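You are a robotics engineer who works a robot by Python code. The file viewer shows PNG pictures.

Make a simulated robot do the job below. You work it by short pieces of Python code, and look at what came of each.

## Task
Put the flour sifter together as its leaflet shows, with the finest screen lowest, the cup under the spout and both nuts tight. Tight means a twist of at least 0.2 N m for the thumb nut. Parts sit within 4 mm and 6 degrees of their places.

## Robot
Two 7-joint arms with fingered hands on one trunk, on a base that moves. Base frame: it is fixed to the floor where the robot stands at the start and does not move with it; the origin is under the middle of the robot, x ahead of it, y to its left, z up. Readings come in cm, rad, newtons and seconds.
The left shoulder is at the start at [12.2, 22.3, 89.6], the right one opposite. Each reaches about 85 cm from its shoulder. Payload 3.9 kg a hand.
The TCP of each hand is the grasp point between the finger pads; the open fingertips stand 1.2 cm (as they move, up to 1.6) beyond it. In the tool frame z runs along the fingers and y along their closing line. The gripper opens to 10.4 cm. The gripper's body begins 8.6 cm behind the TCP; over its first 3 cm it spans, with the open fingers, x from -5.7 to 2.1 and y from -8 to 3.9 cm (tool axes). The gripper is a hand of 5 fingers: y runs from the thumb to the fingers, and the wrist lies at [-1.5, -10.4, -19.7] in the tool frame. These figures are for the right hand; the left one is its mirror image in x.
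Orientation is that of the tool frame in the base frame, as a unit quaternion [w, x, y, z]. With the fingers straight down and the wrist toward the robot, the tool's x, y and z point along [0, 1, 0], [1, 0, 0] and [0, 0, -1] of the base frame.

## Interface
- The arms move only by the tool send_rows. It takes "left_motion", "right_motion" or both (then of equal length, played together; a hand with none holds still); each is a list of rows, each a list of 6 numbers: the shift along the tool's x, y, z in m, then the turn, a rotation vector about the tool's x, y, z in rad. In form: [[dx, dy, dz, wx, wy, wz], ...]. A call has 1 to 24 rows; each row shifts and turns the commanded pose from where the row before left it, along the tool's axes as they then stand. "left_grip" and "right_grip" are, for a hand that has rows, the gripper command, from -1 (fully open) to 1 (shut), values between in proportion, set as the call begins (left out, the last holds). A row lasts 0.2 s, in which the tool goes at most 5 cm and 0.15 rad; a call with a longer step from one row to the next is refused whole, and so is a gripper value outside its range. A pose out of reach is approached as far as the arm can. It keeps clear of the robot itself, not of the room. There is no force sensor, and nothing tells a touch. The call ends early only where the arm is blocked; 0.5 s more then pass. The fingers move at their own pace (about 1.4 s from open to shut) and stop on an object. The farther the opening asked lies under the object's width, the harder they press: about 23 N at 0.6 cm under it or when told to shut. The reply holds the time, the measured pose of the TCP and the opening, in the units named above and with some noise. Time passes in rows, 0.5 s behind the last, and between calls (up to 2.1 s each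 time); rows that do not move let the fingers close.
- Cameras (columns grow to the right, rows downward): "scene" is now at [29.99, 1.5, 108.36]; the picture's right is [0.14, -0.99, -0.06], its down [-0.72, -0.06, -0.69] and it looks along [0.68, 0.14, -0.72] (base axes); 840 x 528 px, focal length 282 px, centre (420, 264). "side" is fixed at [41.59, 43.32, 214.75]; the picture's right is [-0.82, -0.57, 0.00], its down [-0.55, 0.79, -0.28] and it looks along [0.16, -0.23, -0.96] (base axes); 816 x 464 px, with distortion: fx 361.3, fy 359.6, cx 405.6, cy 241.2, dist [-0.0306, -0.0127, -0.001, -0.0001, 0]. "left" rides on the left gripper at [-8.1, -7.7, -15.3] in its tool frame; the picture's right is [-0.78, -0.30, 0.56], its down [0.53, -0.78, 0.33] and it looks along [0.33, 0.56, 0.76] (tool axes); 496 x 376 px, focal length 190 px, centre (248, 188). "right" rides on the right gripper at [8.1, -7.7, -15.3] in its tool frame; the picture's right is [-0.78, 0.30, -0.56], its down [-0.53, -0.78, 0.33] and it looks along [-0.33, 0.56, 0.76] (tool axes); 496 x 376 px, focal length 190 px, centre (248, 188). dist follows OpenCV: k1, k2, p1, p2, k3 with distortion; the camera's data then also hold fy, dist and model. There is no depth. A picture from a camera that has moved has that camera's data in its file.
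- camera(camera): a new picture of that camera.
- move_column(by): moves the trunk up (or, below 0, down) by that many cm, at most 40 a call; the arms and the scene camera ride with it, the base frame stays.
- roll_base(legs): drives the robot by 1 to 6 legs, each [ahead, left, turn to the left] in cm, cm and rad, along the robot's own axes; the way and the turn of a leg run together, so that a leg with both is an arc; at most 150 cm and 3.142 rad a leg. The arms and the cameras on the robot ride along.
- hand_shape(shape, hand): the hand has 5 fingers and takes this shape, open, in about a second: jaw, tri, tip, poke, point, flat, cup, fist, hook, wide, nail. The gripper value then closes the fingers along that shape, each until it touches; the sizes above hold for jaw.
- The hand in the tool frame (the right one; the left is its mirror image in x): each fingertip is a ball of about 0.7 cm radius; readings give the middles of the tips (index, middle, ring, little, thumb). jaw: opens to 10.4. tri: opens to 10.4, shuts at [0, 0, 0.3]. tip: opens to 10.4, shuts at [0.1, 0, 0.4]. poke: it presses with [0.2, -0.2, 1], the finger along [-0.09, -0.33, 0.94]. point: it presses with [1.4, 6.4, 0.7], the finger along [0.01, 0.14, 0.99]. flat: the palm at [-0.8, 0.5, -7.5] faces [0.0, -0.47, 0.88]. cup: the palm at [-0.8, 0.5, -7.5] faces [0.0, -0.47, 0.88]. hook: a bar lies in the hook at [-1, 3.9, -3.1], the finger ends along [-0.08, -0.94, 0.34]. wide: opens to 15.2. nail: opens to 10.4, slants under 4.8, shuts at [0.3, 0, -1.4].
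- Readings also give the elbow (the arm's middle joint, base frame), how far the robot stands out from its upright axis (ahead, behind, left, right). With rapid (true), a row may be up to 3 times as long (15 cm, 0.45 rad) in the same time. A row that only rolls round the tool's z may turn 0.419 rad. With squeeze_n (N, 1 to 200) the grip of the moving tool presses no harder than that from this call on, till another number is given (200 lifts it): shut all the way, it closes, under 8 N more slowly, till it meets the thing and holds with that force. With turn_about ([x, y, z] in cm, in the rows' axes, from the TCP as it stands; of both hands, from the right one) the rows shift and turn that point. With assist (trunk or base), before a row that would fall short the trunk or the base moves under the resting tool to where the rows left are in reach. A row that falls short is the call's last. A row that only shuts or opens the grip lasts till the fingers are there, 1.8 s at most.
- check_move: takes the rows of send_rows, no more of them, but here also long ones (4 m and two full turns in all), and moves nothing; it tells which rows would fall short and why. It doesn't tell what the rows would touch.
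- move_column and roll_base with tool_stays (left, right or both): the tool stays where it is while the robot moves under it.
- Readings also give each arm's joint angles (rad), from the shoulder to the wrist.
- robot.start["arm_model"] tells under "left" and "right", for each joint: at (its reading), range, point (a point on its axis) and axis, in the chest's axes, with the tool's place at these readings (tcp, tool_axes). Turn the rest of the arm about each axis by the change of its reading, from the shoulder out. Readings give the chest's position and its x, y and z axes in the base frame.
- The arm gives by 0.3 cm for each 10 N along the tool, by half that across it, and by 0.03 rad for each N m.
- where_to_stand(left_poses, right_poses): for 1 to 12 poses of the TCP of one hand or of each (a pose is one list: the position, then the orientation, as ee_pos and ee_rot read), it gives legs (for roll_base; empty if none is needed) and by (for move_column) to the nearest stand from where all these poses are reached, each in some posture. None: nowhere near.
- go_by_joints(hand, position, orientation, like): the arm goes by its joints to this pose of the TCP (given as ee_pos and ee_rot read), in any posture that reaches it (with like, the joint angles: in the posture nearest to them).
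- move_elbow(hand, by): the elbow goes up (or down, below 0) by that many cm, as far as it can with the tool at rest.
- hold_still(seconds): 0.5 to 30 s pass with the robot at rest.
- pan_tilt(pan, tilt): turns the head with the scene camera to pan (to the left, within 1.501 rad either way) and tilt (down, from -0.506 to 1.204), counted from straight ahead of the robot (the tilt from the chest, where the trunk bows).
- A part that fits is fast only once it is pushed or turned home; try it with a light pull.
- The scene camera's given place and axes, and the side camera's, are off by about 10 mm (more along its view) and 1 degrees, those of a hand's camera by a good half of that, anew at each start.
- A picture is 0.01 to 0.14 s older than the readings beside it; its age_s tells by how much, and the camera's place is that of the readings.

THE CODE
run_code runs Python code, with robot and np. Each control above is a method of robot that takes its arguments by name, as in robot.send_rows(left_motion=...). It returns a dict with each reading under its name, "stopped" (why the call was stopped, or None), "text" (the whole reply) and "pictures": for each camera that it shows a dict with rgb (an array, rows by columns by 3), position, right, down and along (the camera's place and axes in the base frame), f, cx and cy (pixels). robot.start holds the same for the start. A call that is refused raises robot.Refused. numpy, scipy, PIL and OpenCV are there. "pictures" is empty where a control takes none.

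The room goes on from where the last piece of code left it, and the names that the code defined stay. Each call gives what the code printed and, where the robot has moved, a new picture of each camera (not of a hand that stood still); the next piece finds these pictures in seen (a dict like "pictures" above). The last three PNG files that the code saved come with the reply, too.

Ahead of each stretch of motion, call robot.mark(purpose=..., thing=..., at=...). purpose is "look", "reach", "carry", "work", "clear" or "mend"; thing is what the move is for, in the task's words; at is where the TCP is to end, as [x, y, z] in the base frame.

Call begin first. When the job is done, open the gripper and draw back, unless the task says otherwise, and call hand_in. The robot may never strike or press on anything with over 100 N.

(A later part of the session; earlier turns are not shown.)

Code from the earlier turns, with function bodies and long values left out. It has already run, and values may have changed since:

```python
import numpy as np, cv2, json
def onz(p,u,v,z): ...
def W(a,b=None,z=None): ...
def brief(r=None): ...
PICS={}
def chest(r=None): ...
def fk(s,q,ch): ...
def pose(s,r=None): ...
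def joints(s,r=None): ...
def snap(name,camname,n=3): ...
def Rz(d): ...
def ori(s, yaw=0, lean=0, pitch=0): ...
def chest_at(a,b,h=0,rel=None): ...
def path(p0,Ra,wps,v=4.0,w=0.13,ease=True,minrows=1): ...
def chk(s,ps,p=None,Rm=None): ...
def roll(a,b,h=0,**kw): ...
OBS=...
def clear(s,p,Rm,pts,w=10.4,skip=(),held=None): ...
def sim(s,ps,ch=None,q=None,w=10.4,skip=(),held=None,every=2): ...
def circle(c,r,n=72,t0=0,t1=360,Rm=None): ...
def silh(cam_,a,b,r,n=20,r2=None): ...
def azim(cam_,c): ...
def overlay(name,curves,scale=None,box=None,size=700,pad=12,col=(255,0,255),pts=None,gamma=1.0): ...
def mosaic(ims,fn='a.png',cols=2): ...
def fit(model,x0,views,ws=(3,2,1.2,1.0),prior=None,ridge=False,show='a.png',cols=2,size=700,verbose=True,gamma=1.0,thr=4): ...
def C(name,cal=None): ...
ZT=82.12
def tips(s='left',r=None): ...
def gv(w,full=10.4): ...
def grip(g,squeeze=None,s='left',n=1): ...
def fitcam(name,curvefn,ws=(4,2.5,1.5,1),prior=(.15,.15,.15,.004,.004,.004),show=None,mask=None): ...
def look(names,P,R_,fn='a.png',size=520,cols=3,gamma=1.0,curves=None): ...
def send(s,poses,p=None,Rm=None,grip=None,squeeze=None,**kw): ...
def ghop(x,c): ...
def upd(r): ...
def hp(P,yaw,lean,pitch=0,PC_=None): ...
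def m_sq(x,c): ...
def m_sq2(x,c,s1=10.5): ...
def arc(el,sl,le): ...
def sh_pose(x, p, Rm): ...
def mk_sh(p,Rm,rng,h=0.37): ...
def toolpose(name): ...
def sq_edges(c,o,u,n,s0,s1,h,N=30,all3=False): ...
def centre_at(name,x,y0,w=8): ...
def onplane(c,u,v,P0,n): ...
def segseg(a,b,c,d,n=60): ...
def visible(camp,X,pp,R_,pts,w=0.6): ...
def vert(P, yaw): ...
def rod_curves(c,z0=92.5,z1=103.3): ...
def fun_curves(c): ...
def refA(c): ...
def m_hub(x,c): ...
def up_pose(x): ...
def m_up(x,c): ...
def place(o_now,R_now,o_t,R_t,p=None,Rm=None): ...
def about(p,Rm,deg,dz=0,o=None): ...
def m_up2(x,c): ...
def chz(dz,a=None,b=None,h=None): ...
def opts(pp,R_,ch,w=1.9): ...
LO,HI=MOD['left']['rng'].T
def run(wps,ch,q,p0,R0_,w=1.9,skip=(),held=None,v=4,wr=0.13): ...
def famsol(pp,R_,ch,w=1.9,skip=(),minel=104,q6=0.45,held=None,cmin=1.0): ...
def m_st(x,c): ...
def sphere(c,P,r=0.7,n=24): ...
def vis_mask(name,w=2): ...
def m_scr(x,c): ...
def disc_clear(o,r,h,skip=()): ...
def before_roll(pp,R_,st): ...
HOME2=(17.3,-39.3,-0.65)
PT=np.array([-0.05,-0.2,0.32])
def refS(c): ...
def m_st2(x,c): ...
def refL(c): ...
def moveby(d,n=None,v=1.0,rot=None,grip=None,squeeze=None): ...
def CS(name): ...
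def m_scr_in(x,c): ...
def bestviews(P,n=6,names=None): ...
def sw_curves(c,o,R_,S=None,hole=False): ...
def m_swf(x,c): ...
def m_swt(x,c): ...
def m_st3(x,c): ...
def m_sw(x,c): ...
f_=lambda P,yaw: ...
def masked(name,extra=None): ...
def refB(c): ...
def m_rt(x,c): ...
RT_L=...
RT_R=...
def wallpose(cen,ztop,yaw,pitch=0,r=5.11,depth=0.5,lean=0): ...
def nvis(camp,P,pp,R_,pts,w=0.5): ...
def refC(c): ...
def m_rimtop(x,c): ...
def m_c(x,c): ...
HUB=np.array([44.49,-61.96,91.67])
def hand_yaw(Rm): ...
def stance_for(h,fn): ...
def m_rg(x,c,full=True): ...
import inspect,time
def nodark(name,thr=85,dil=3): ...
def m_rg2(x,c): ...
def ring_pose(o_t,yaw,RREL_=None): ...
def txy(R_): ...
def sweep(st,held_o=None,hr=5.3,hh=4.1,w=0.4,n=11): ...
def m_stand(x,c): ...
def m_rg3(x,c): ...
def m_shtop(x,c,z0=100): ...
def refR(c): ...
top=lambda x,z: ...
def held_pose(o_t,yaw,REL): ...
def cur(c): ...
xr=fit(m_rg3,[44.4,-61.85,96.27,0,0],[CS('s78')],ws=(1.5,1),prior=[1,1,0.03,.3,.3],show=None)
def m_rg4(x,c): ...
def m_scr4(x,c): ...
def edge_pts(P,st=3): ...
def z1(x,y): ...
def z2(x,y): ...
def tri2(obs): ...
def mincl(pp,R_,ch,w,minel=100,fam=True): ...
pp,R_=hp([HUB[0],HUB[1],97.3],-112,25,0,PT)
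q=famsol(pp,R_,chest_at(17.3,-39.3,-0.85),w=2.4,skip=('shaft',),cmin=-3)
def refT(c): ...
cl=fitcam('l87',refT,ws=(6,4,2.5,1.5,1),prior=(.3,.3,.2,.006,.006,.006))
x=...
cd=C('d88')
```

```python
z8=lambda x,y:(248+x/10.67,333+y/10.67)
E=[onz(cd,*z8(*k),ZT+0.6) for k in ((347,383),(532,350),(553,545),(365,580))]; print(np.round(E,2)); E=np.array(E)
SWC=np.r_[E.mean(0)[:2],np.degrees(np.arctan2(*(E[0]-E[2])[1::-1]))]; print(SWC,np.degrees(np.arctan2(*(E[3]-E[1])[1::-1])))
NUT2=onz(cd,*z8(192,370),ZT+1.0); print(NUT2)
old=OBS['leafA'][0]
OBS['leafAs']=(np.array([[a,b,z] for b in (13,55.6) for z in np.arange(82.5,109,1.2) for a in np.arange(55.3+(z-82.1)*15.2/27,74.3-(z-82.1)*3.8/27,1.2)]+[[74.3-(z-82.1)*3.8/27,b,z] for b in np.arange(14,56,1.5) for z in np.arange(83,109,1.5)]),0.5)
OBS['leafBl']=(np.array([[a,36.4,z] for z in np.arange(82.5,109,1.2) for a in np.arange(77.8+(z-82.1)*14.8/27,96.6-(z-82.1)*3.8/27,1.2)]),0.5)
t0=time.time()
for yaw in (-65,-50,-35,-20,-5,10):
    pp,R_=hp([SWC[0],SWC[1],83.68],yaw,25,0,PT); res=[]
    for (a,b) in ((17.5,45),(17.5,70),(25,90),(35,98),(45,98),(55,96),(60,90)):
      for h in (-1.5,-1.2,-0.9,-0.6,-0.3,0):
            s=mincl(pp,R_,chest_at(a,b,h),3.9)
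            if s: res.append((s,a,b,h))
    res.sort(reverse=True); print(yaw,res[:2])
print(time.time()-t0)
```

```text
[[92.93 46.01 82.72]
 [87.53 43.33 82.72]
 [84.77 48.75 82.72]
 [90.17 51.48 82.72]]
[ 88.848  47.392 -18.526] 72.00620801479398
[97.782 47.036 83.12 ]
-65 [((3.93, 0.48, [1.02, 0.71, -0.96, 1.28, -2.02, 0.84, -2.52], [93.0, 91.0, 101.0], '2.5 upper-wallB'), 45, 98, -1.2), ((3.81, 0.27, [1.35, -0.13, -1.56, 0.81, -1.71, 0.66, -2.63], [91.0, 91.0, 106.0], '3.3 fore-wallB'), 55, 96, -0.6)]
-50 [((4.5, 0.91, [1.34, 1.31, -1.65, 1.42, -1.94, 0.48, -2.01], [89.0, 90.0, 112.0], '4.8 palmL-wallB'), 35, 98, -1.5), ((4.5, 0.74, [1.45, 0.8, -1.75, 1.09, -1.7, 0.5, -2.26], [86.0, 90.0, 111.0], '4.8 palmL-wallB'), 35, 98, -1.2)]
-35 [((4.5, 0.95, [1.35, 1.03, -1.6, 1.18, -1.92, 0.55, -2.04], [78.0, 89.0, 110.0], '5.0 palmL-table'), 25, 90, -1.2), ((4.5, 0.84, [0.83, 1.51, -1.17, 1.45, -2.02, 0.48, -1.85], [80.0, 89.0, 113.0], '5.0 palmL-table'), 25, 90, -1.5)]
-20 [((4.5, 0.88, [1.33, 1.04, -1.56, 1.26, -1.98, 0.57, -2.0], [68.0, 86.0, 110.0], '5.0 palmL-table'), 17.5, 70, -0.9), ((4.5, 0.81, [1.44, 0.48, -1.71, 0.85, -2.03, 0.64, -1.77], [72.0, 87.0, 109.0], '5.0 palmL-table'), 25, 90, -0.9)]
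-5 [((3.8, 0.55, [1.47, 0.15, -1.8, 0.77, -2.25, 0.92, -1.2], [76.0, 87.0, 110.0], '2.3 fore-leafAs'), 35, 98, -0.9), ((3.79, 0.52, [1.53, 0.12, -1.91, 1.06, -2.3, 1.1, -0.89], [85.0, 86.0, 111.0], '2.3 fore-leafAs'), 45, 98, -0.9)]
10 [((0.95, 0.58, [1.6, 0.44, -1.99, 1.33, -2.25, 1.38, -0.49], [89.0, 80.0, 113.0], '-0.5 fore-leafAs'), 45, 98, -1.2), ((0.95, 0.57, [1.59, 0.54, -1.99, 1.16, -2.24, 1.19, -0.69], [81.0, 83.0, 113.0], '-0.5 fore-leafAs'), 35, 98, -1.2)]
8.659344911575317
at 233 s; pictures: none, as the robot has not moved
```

```python
xsh=x.copy(); S=lambda z:top(xsh,z)
OBS['shaft']=(np.array([S(z) for z in np.linspace(96,107.2,30)]),0.45)
OBS['ring1']=(np.vstack([circle(np.r_[44.3,-61.85,z],5.1,40) for z in (94.5,96.1)]),0.2)
p,Rm=pose('left')
wps=[hp(S(100)+[0.5,-0.1,0],-87,29,0,PT),hp(S(103.3)+[0.2,0,0],-68,23,0,PT),hp(S(105.3),-40,12,0,PT)]
ps=path(p,Rm,wps,v=2.0,w=0.12); qe=sim('left',ps,w=3.4,every=1); print(chk('left',ps))
for pp,R_ in ps: print('%.1f %s-%s'%clear('left',pp,R_,fk('left',qe,chest())[2],3.4,skip=[k for k in OBS if k not in('rodL','rodR')])[0],end='; ')
```

```text
0 [ 45. -62.  98.] [ 1.58  0.72 -1.54  2.05 -1.46  0.79 -2.6 ]  el [ 66. -22. 114.] 0.7 thumb-shaft
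1 [ 45. -62. 100.] [ 1.62  0.72 -1.53  2.06 -1.45  0.82 -2.53]  el [ 66. -23. 115.] 0.6 thumb-shaft
2 [ 45. -62. 101.] [ 1.7   0.72 -1.55  2.12 -1.57  0.83 -2.31]  el [ 66. -23. 117.] 0.6 thumb-shaft
3 [ 44. -62. 103.] [ 1.77  0.71 -1.56  2.19 -1.69  0.87 -2.07]  el [ 65. -23. 119.] 0.6 thumb-shaft
4 [ 44. -62. 104.] [ 1.83  0.69 -1.57  2.24 -1.8   0.95 -1.86]  el [ 65. -23. 121.] 0.6 thumb-shaft
5 [ 44. -62. 104.] [ 1.88  0.65 -1.57  2.27 -1.86  1.06 -1.68]  el [ 65. -24. 122.] 0.6 thumb-shaft
6 [ 44. -62. 105.] [ 1.93  0.59 -1.57  2.29 -1.88  1.17 -1.52]  el [ 64. -26. 124.] 0.6 thumb-shaft
7 [ 44. -62. 105.] [ 1.98  0.52 -1.58  2.29 -1.88  1.28 -1.38]  el [ 64. -28. 125.] 0.6 thumb-shaft
8 [ 44. -62. 106.] [ 2.03  0.45 -1.59  2.28 -1.87  1.39 -1.25]  el [ 63. -30. 127.] 0.6 thumb-shaft
9 [ 44. -62. 106.] [ 2.05  0.42 -1.59  2.27 -1.86  1.43 -1.2 ]  el [ 62. -31. 128.] 0.7 thumb-shaft
every row is in reach
1.4 wrist-rodL; 2.2 wrist-rodL; 2.5 wrist-rodL; 2.2 thumb-rodL; 2.2 thumb-rodL; 2.5 thumb-rodL; 3.0 thumb-rodL; 3.4 thumb-rodL; 3.5 ring-rodL; 3.4 ring-rodL;
at 233 s; pictures: scene, side
```

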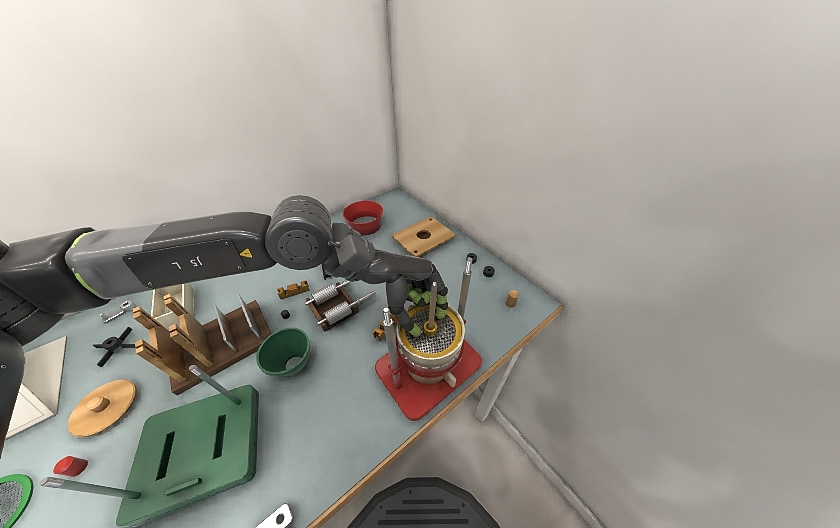

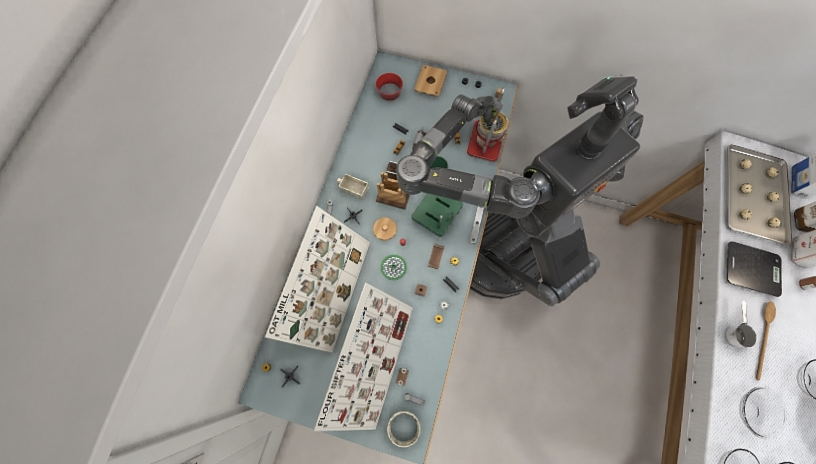

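```python
robot.mark(purpose='reach',thing='shaft',at=W(*ps[-1][0]).tolist())
r=send('left',ps); print(r['stopped']); brief()
snap('s89','scene',5); snap('l89','left',4); masked('l89')
t=tips(); tc=(t[0]+t[4])/2; print(tc,S(105.3))
c=CS('s89'); xs=fit(m_scr_in,[44.3,-61.85,95.2,0,0],[c],ws=(2,1.2,1),prior=[1,1,0.3,4,4],show=None)
nodark('s89',60,2); xr2=fit(m_rg4,xr,[CS('s89')],ws=(2,1.5,1),prior=[1,1,0.3,3,3],show=None); PICS['s89'].pop('mask')
mosaic([overlay(c,m_scr_in(xs,c)+m_rg4(xr2,c)+[t[[0,4]],np.array([S(107.3),S(105.3)])],size=800,pad=12),overlay(C('l89'),[t[[0,4]],np.array([S(107.3),S(105.3)])],box=(190,175,320,305),size=800)],'a.png',2)
```

```text
None
t 235.6 robot a,b [ 17.776 -39.401] h -0.332 trunk [-26.9, 12.2] out [39.5, 38.4, 39.8, 40.4] head [-0.002, 0.749]
  left T [ 43.863 -61.701 105.58 ] w 3.43 tip q [2.032, 0.421, -1.583, 2.286, -1.864, 1.447, -1.183] elbowT [ 62.466 -31.045 127.52 ]
  right T [ -3.566 -60.326  34.51 ] w 10.37 jaw q [-0.23, 0.37, -0.635, 0.742, 0.436, -0.476, 0.564] elbowT [ -6.61  -62.634  85.25 ]
[ 43.859 -61.775 105.255] [ 43.768 -61.683 105.284]
fit [ 44.553 -62.034  94.568  -1.186   0.383] +- [0.064 0.054 0.116 0.853 0.928] res ['0.21/73']
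fit [ 44.431 -61.886  95.99   -2.964   2.959] +- [0.033 0.032 0.084 0.51  0.425] res ['0.13/91']
at 236 s; pictures: scene, left, side, a.png
```

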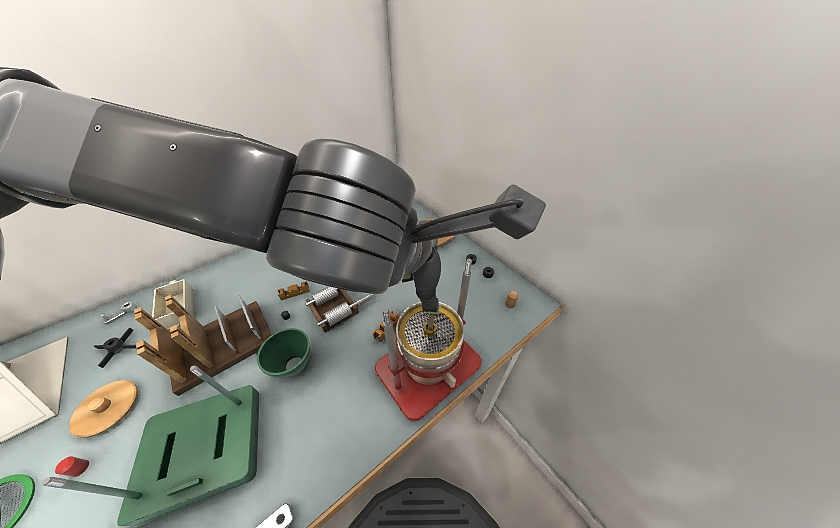

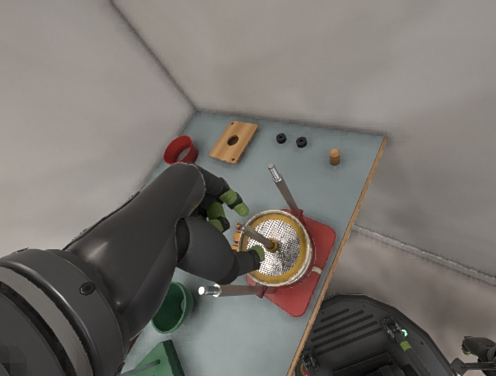

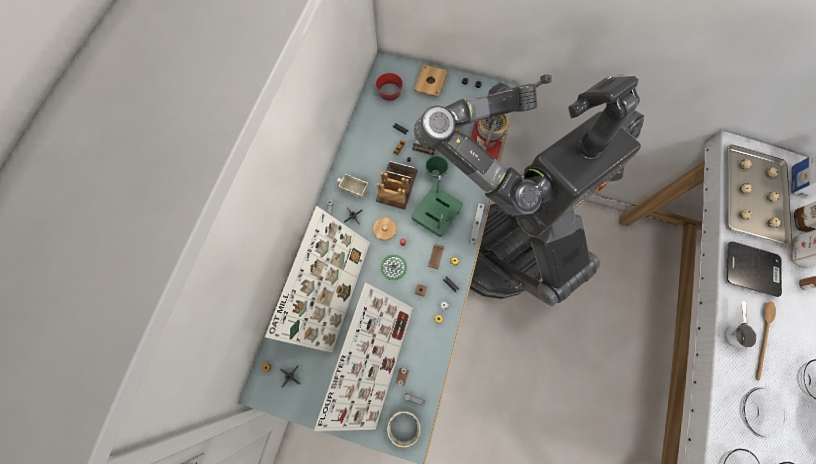

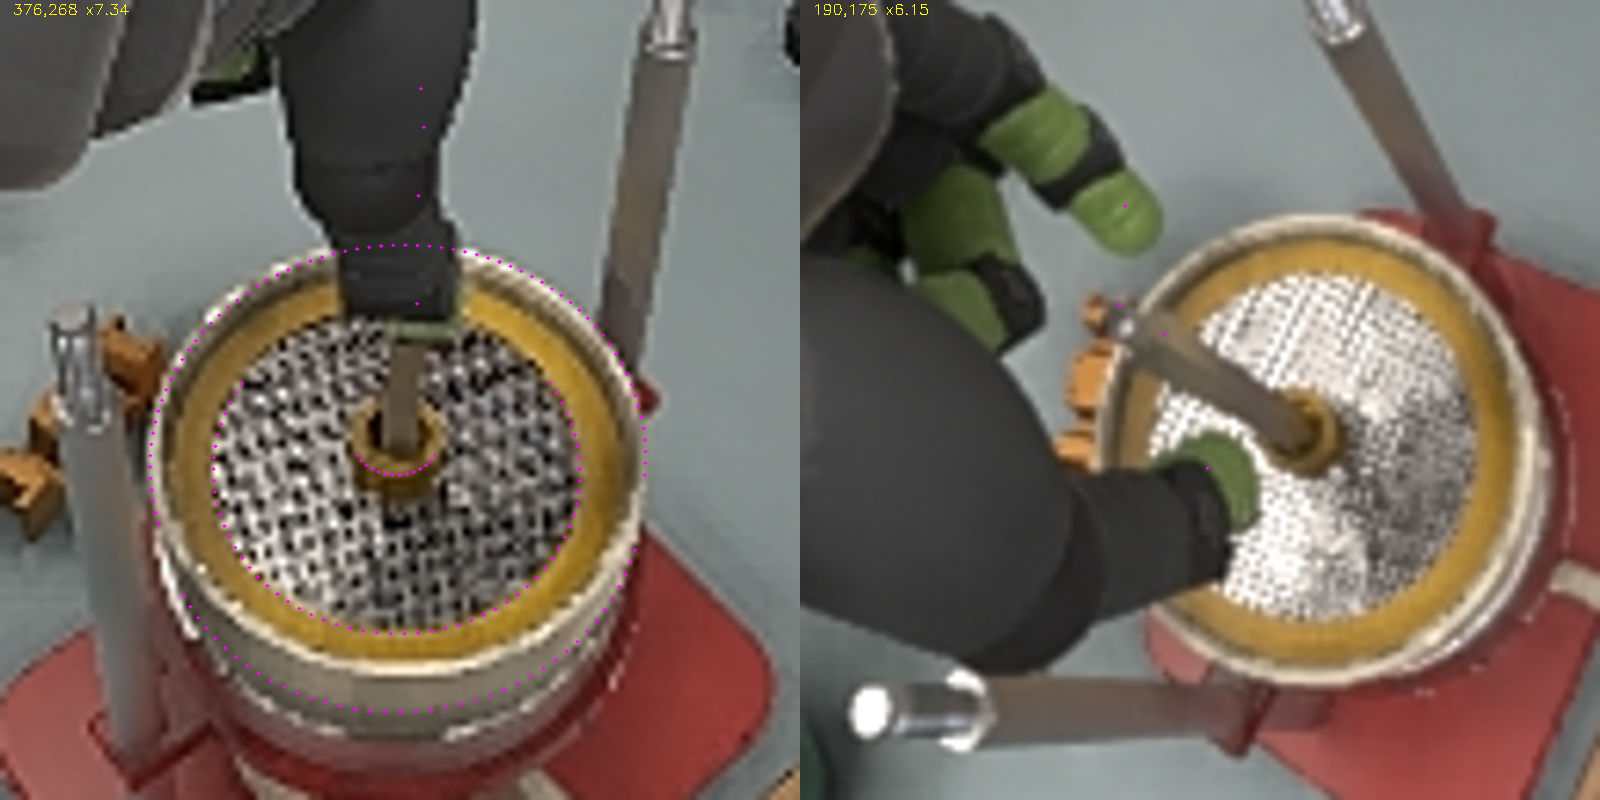

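```python
robot.mark(purpose='work',thing='shaft',at=W(44.45,-61.9,105.6).tolist())
r=grip(1,squeeze=5,n=2)
p,Rm=pose('left'); t=tips(); tc=(t[0]+t[4])/2; print(tc)
Z=Rz(23); P1=np.array([44.5,-61.95,tc[2]]); tgt=(P1+Z@(p-tc),Z@Rm)
ps=path(p,Rm,[tgt],v=1,w=0.1); print(len(ps)); r=send('left',ps); print(r['stopped']); brief(); t=tips(); print((t[0]+t[4])/2)
snap('s90','scene',5); snap('l90','left',4); masked('l90')
look([CS('s90'),'l90'],[44.4,-61.9,101],7,size=800)
```

```text
width 0.0 [[-0.01, 0.6, 0.5], [0.94, -0.35, -5.76], [2.44, -0.53, -6.38], [3.54, -0.54, -6.97], [0.01, -1.16, 0.19]]
[ 43.621 -61.583 105.273]
6
None
t 239.9 robot a,b [ 17.776 -39.401] h -0.332 trunk [-26.9, 12.2] out [39.2, 38.5, 35.3, 40.5] head [-0.002, 0.749]
  left T [ 44.663 -61.957 105.54 ] w 0.0 tip q [2.075, 0.271, -1.607, 2.206, -1.777, 1.672, -0.796] elbowT [ 59.926 -35.101 129.2  ]
  right T [ -3.509 -60.282  34.41 ] w 10.37 jaw q [-0.232, 0.37, -0.635, 0.744, 0.436, -0.476, 0.564] elbowT [ -6.61  -62.634  85.25 ]
[ 44.375 -61.922 105.158]
at 240 s; pictures: scene, left, side, a.png
```

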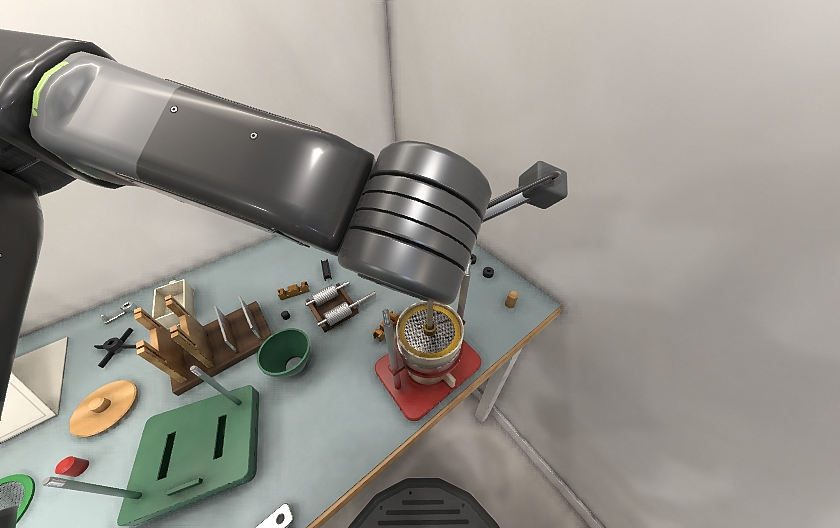

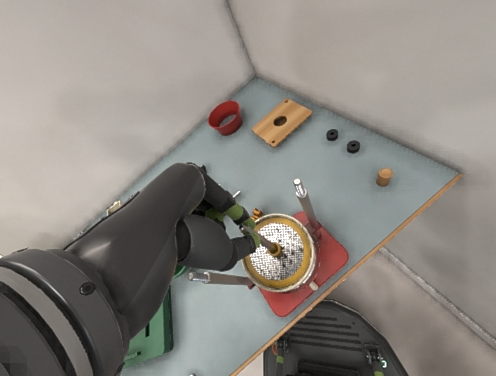

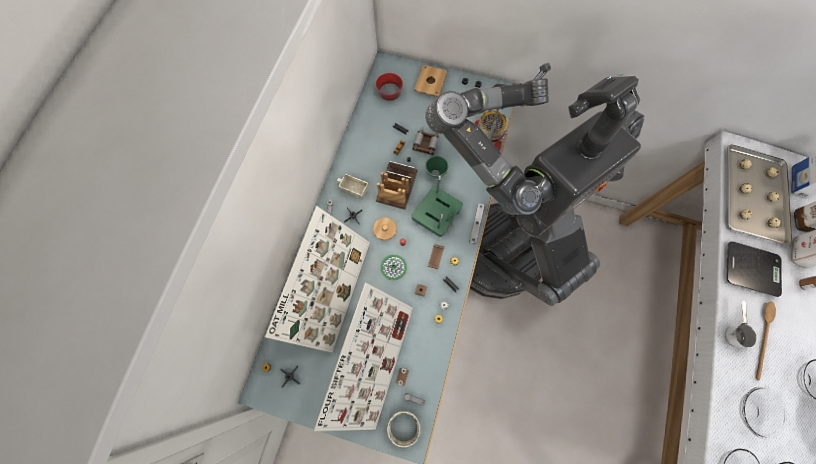

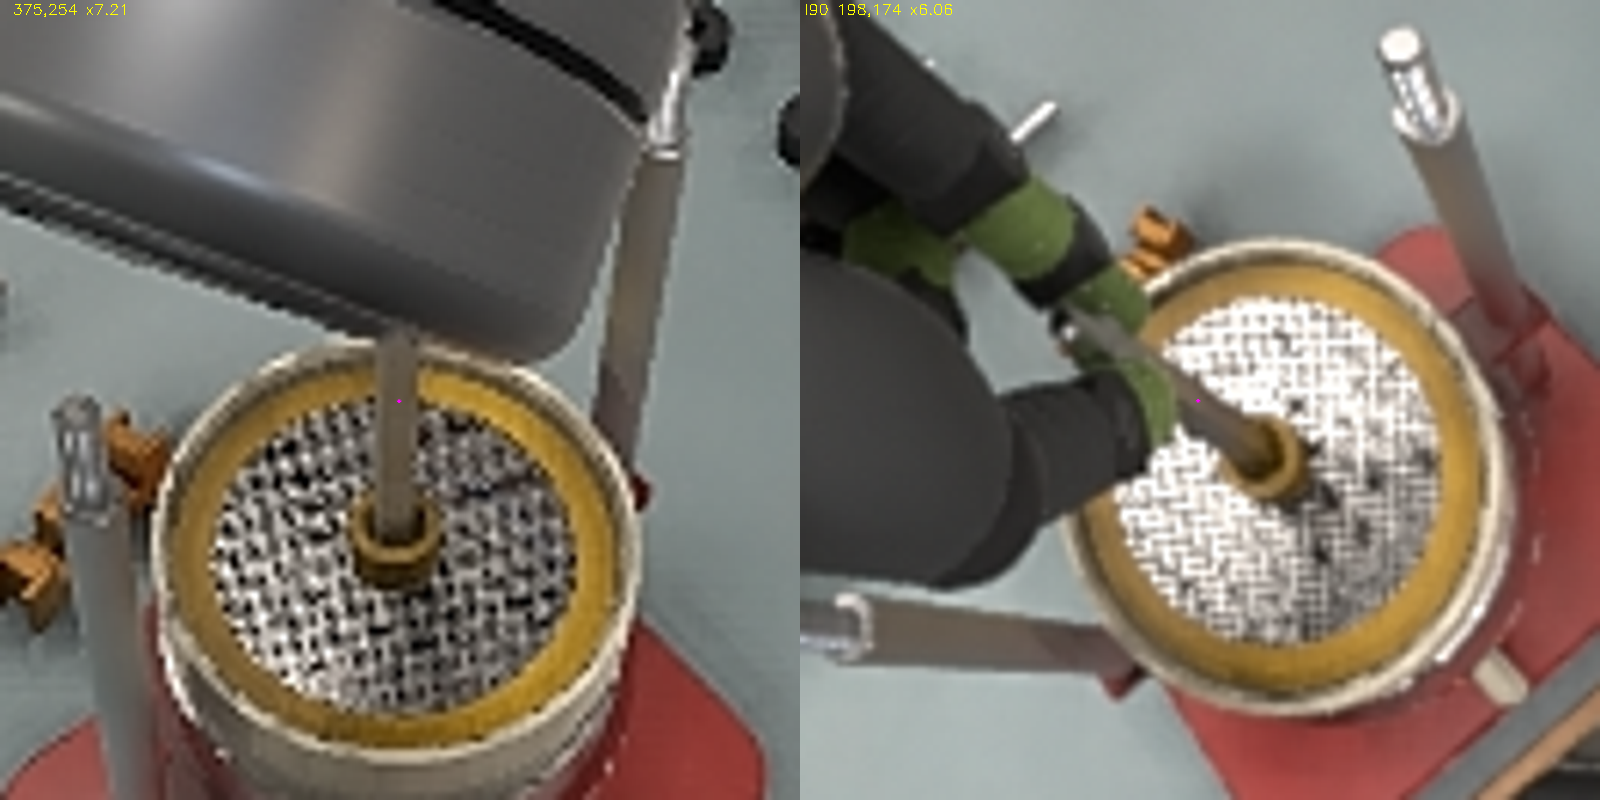

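```python
OBS['shaft']=(np.array([[44.45,-61.9,z] for z in np.linspace(96,107.2,30)]),0.5)
SWB=np.array([86.85,-14.68,52.4]); YB=71; LB=25
pB,RB=hp([SWB[0],SWB[1],83.72],YB,LB,0,PT)
p,Rm=pose('left'); q0=joints('left'); ch0=chest()
for st in [(17.6,-39.4,0),(17.6,-39.4,-0.15),(17.6,-34,0),(17.6,-34,-0.15),(17.6,-28,-0.1),(17.6,-28,-0.25),(17.6,-22,-0.3),(17.6,-39.4,0.15)]:
    pre=before_roll(pB+[0,0,19],RB,st)
    wps=[(p+[0.3,0,3.6],Rm),(np.array([54,-62,110.5]),ori('left',hand_yaw(Rm)*0.6+0.4*hand_yaw(pre[1]),16,0)),pre]
    q1,_,s1=run(wps,ch0,q0,p,Rm,w=3.9,skip=('shaft',))
    q2,_,s2=run([(pB,RB)],chest_at(*st),q1,pB+[0,0,19],RB,w=3.9)
    print(st,pre[0].round(0),'\n  ',s1,'\n  ',s2)
```

```text
(17.6, -39.4, 0) [ 88. -62. 103.] 
   n14 err0.000 mg0.25(j6) q6 1.39..1.75 dq0.16 cl 5.0 ring-rodL qend [ 1.85  0.46 -1.84  1.15 -2.08  1.39 -1.01] el [ 64. -31. 122.] 
   n6 err0.000 mg0.61(j5) q6 1.15..1.37 dq0.07 cl 2.0 wrist-rack qend [ 1.54  0.4  -1.94  1.04 -2.25  1.15 -0.79] el [ 50.  -6. 112.]
(17.6, -39.4, -0.15) [ 90. -51. 103.] 
   n15 err0.000 mg0.22(j6) q6 1.45..1.78 dq0.12 cl 5.1 ring-rodL qend [ 1.91  0.7  -1.89  1.34 -2.09  1.45 -0.93] el [ 65. -23. 122.] 
   n6 err0.000 mg0.58(j3) q6 1.20..1.42 dq0.07 cl 2.0 wrist-rack qend [ 1.58  0.64 -1.99  1.25 -2.28  1.2  -0.68] el [ 52.  -4. 114.]
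(17.6, -34, 0) [ 85. -66. 103.] 
   n13 err0.000 mg0.25(j6) q6 1.44..1.75 dq0.18 cl 5.1 ring-rodL qend [ 1.84  0.34 -1.84  1.1  -2.06  1.44 -0.95] el [ 63. -34. 122.] 
   n6 err0.000 mg0.59(j6) q6 1.20..1.41 dq0.07 cl 2.0 wrist-rack qend [ 1.54  0.28 -1.95  0.99 -2.23  1.2  -0.75] el [ 51.  -5. 112.]
(17.6, -34, -0.15) [ 88. -56. 103.] 
   n14 err0.000 mg0.22(j6) q6 1.49..1.78 dq0.13 cl 5.1 ring-rodL qend [ 1.9   0.58 -1.88  1.31 -2.07  1.49 -0.86] el [ 64. -27. 122.] 
   n6 err0.000 mg0.54(j6) q6 1.26..1.47 dq0.07 cl 2.0 wrist-rack qend [ 1.58  0.52 -1.99  1.21 -2.26  1.26 -0.63] el [ 54.  -2. 113.]
(17.6, -28, -0.1) [ 84. -64. 103.] 
   n13 err0.000 mg0.23(j6) q6 1.51..1.77 dq0.18 cl 5.1 ring-rodL qend [ 1.86  0.36 -1.86  1.16 -2.04  1.51 -0.84] el [ 63. -34. 122.] 
   n6 err0.000 mg0.51(j6) q6 1.29..1.49 dq0.07 cl 2.0 wrist-rack qend [ 1.56  0.3  -1.97  1.05 -2.21  1.29 -0.63] el [ 54.  -2. 113.]
(17.6, -28, -0.25) [ 87. -54. 103.] 
   n15 err0.000 mg0.20(j6) q6 1.57..1.80 dq0.12 cl 5.0 ring-rodL qend [ 1.92  0.59 -1.91  1.36 -2.05  1.57 -0.75] el [ 64. -26. 123.] 
   n6 err0.000 mg0.46(j6) q6 1.33..1.55 dq0.07 cl 2.0 wrist-rack qend [ 1.6   0.53 -2.01  1.26 -2.23  1.33 -0.52] el [ 57.   0. 114.]
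(17.6, -22, -0.3) [ 85. -56. 103.] 
   n14 err0.000 mg0.19(j6) q6 1.62..1.82 dq0.14 cl 5.1 ring-rodL qend [ 1.91  0.51 -1.91  1.31 -2.02  1.62 -0.69] el [ 64. -29. 123.] 
   n6 err0.000 mg0.41(j6) q6 1.39..1.60 dq0.07 cl 2.0 wrist-rack qend [ 1.59  0.45 -2.02  1.21 -2.18  1.39 -0.47] el [ 58.   2. 114.]
(17.6, -39.4, 0.15) [ 84. -72. 103.] 
   n13 err0.000 mg0.28(j6) q6 1.33..1.72 dq0.22 cl 5.0 ring-rodL qend [ 1.8   0.21 -1.79  0.9  -2.06  1.33 -1.12] el [ 61. -39. 121.] 
   n6 err0.000 mg0.54(j2) q6 1.08..1.30 dq0.07 cl 2.0 wrist-rack qend [ 1.5   0.14 -1.9   0.77 -2.22  1.08 -0.94] el [ 48. -10. 111.]
at 240 s; pictures: none, as the robot has not moved
```

```python
STB=(17.7,-39.4,-0.15)
robot.mark(purpose='clear',thing='shaft',at=W(44.9,-62,109).tolist())
p,Rm=pose('left')
r=send('left',[(p,Rm)],grip=gv(2.4)); print(r['left_width'])
snap('l91','left',3); masked('l91')
robot.mark(purpose='reach',thing='sweeper',at=W(*pB).tolist())
p,Rm=pose('left'); pre=before_roll(pB+[0,0,19],RB,STB)
wps=[(p+[0.3,0,3.6],Rm),(np.array([54,-61,110.5]),ori('left',hand_yaw(Rm)*0.6+0.4*hand_yaw(pre[1]),16,0)),pre]
ps=path(p,Rm,wps); r=send('left',ps,grip=gv(3.9)); print(r['stopped']); brief()
snap('s91','scene',5)
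sweep(STB,n=6,w=3.9)
```

```text
2.16
None
t 245.7 robot a,b [ 17.776 -39.401] h -0.332 trunk [-26.9, 12.2] out [66.7, 38.5, 49.7, 40.5] head [-0.002, 0.749]
  left T [ 90.271 -50.997 102.97 ] w 3.42 tip q [1.946, 0.702, -1.943, 1.367, -2.066, 1.436, -0.902] elbowT [ 64.888 -22.777 122.78 ]
  right T [ -3.462 -60.266  34.45 ] w 10.37 jaw q [-0.236, 0.374, -0.632, 0.756, 0.431, -0.482, 0.569] elbowT [ -6.414 -62.615  85.2  ]
(18,-39,-0.65) tcp [ 90. -51. 103.] 9.5 index-wallB
(18,-39,-0.55) tcp [ 91. -44. 103.] 8.9 index-wallB
(18,-39,-0.45) tcp [ 91. -36. 103.] 9.0 index-wallB
(18,-39,-0.35) tcp [ 90. -29. 103.] 9.9 index-wallB
(18,-39,-0.25) tcp [ 89. -22. 103.] 10.8 palmM-leafBs
(18,-39,-0.15) tcp [ 87. -15. 103.] 5.4 index-leafBs
leg [-0.07147220215756048, -0.028919528567799748, 0.503]
at 246 s; pictures: scene, left, side
```

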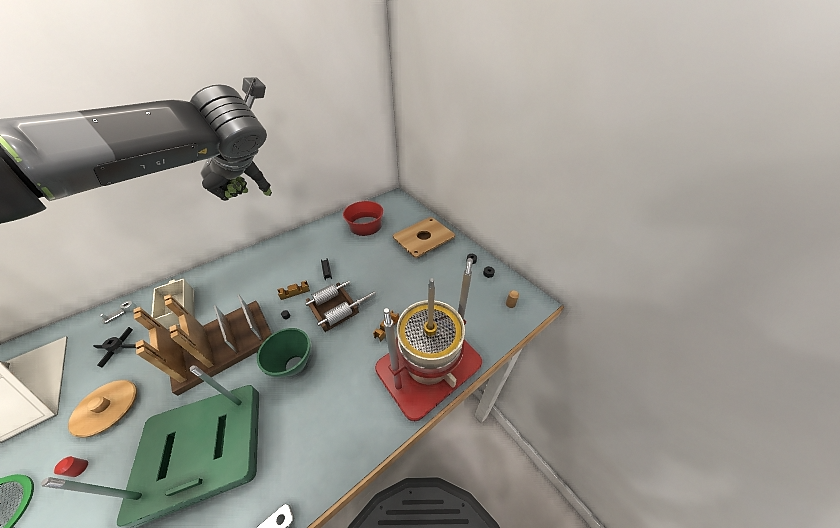

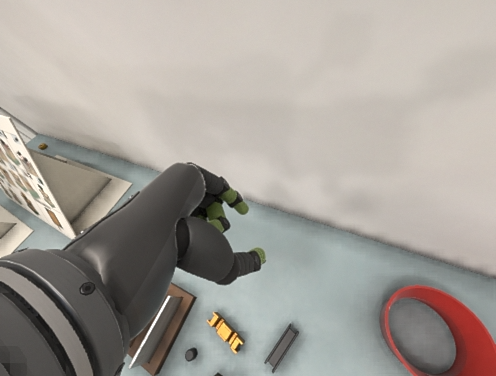

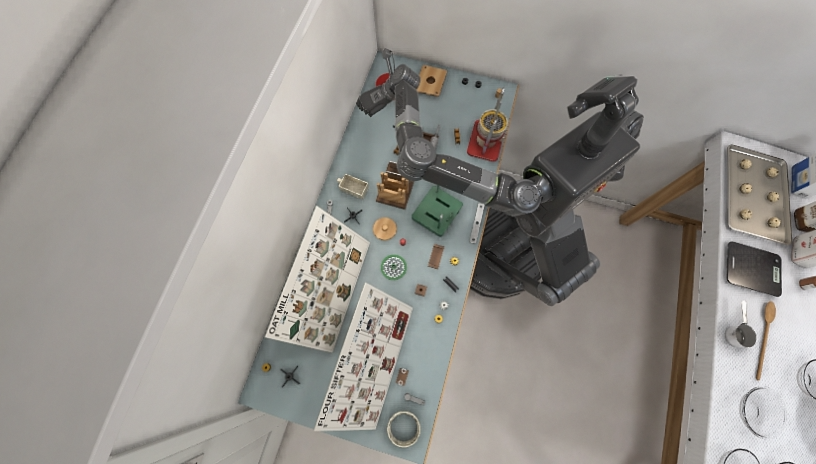

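```python
snap('l92','left',4); masked('l92')
c=CS('s91'); xs=fit(m_scr_in,[44.3,-61.85,95.2,0,0],[c],ws=(2,1.2,1),prior=[1,1,0.3,2,2],show=None)
xr2=fit(m_rg3,xr,[c],ws=(2,1.5,1),prior=[1,1,0.3,3,3],show=None)
mosaic([overlay(c,m_scr_in(xs,c)+m_rg3(xr2,c)+[np.array([[44.45,-61.9,107.3]]*2)],size=800,pad=12)],'c.png',1)
r=roll(*STB); print(r['stopped']); brief()
snap('s93','scene',5); snap('l93','left',4); masked('l93')
xb=fit(m_sw,[SWB[0],SWB[1],ZT,0,0,SWB[2]],[C('l93')],ws=(4,2,1.2,1),prior=[1,1,0.02,.01,.01,5],show='a.png',size=700,gamma=0.6)
xb2=fit(m_sw,[SWB[0],SWB[1],ZT,0,0,SWB[2]],[CS('s93')],ws=(3,2,1.2,1),prior=[1,1,0.02,.01,.01,5],show='b.png',size=500,gamma=0.6)
```

```text
fit [ 44.654 -62.229  94.291  -2.013   2.615] +- [0.056 0.052 0.106 0.628 0.761] res ['0.13/74']
fit [ 44.328 -61.838  96.3    -0.64   -0.876] +- [0.025 0.023 0.056 0.28  0.281] res ['0.12/136']
None
t 247.4 robot a,b [ 17.166 -39.493] h 0.176 trunk [-26.9, 12.2] out [66.7, 38.5, 49.8, 40.5] head [-0.002, 0.749]
  left T [ 86.891 -14.285 103.   ] w 3.42 tip q [1.946, 0.703, -1.941, 1.368, -2.066, 1.435, -0.904] elbowT [ 50.933  -1.992 122.81 ]
  right T [  9.133 -67.742  34.68 ] w 10.37 jaw q [-0.236, 0.374, -0.634, 0.754, 0.433, -0.482, 0.569] elbowT [  7.659 -71.066  85.2  ]
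fit [ 86.854 -14.525  82.121   0.     -0.     52.48 ] +- [0.011 0.017 0.02  0.01  0.01  0.201] res ['0.22/83']
fit [ 86.847 -14.616  82.122   0.     -0.     52.487] +- [0.028 0.017 0.02  0.01  0.01  0.224] res ['0.09/104']
at 247 s; pictures: scene, right, left, side, c.png, a.png, b.png
```

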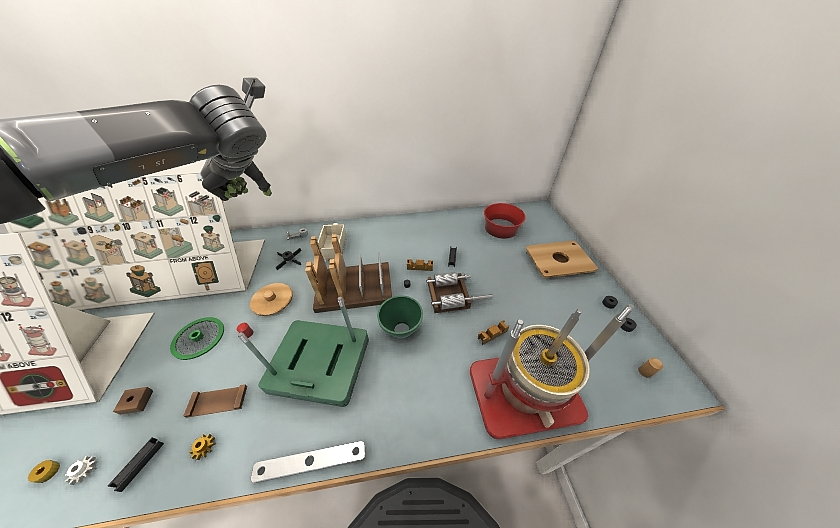

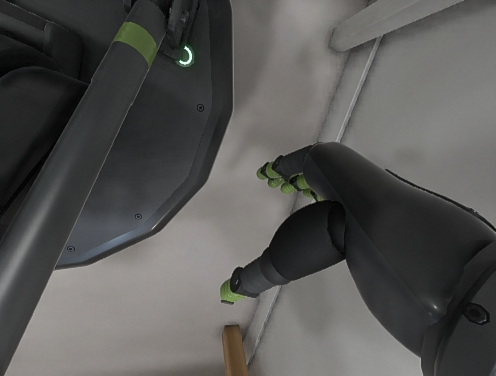

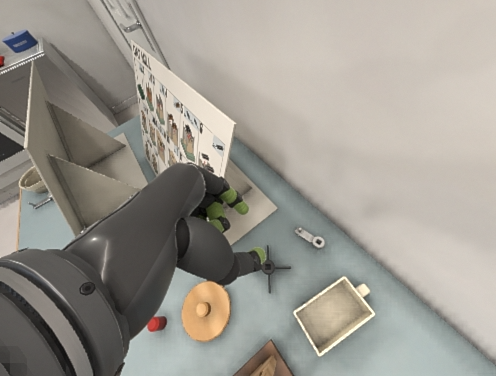

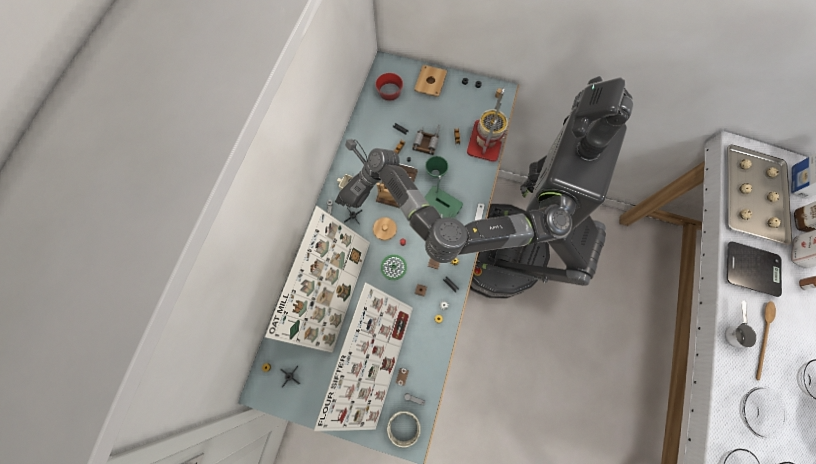

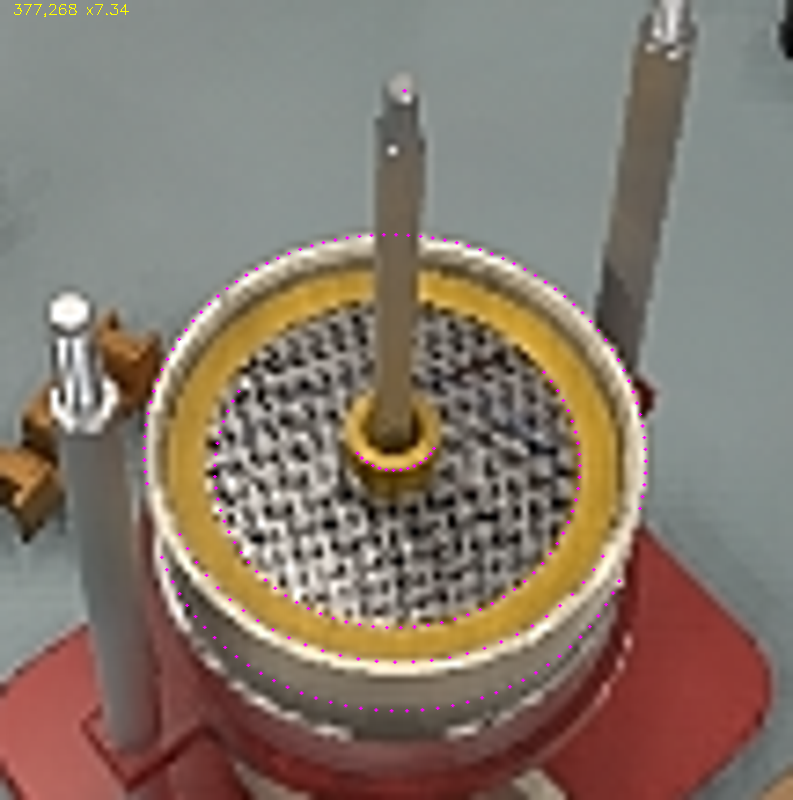

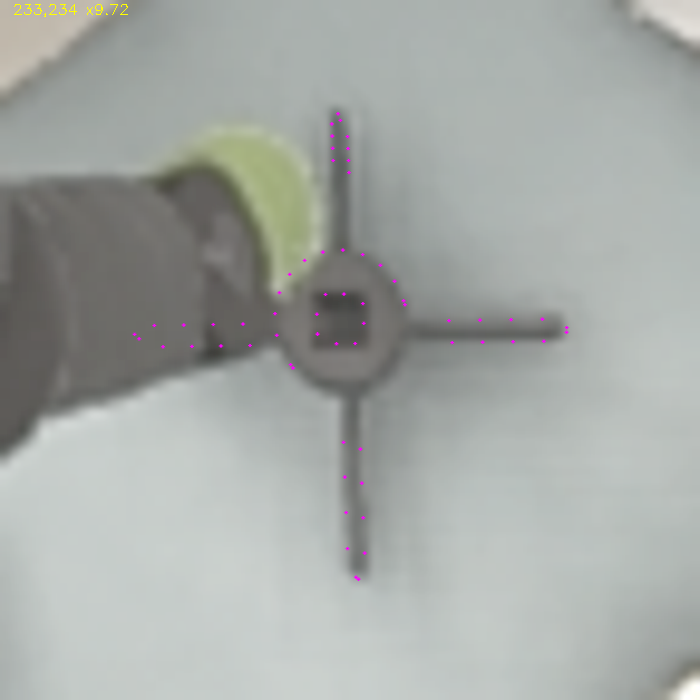

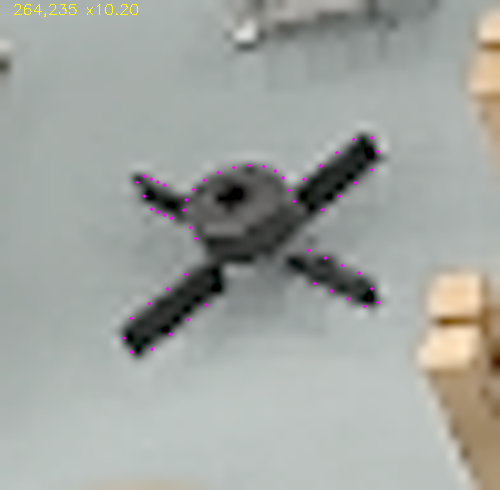

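```python
SWB=np.array([86.85,-14.58,52.5])
pB,RB=hp([SWB[0],SWB[1],83.72],YB,LB,0,PT)
p,Rm=pose('left'); ps=path(p,Rm,[(pB+[0,0,2.8],RB)],v=3.5); sim('left',ps+[(pB,RB)],w=3.5)
r=send('left',ps); print(r['stopped']); brief()
snap('s94','scene',5); snap('l94','left',4); masked('l94')
t=tips(); tc=(t[0]+t[4])/2; print(t.round(2),tc)
xb=fit(m_sw,[SWB[0],SWB[1],ZT,0,0,SWB[2]],[C('l94')],ws=(4,2,1.2,1),prior=[1,1,0.5,.01,.01,5],show='a.png',size=700,gamma=0.6)
look([CS('s94')],[80,-17,92],16,fn='b.png',size=800)
```

```text
0 [ 87. -14. 101.] [ 1.91  0.69 -1.95  1.35 -2.08  1.41 -0.88]  el [ 51.  -2. 122.] 4.9 index-leafBs
2 [ 87. -14.  95.] [ 1.81  0.69 -1.99  1.36 -2.15  1.33 -0.79]  el [ 52.  -2. 119.] 3.8 palmI-leafBs
4 [ 87. -14.  88.] [ 1.7   0.66 -2.02  1.32 -2.22  1.25 -0.7 ]  el [ 52.  -3. 116.] 2.6 palmM-leafBs
6 [ 87. -14.  84.] [ 1.62  0.63 -2.04  1.26 -2.26  1.19 -0.65]  el [ 53.  -4. 114.] 2.1 palmL-leafBs
None
t 249.1 robot a,b [ 17.166 -39.493] h 0.176 trunk [-26.9, 12.2] out [66.5, 38.5, 48.9, 40.5] head [-0.002, 0.749]
  left T [ 86.66  -14.187  86.71 ] w 3.42 tip q [1.66, 0.667, -2.007, 1.318, -2.25, 1.239, -0.682] elbowT [ 52.499  -2.955 115.46 ]
  right T [  9.12  -67.748  34.68 ] w 10.37 jaw q [-0.236, 0.374, -0.632, 0.756, 0.431, -0.482, 0.569] elbowT [  7.848 -71.224  85.   ]
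[[ 87.74 -11.67  86.23]
 [ 83.85 -13.68  90.61]
 [ 82.08 -13.33  90.62]
 [ 80.85 -13.06  90.79]
 [ 85.85 -16.75  86.42]] [ 86.795 -14.213  86.326]
fit [ 86.826 -14.528  82.284  -0.      0.     52.549] +- [0.009 0.025 0.074 0.01  0.01  0.125] res ['0.10/59']
at 249 s; pictures: scene, left, side, a.png, b.png
```

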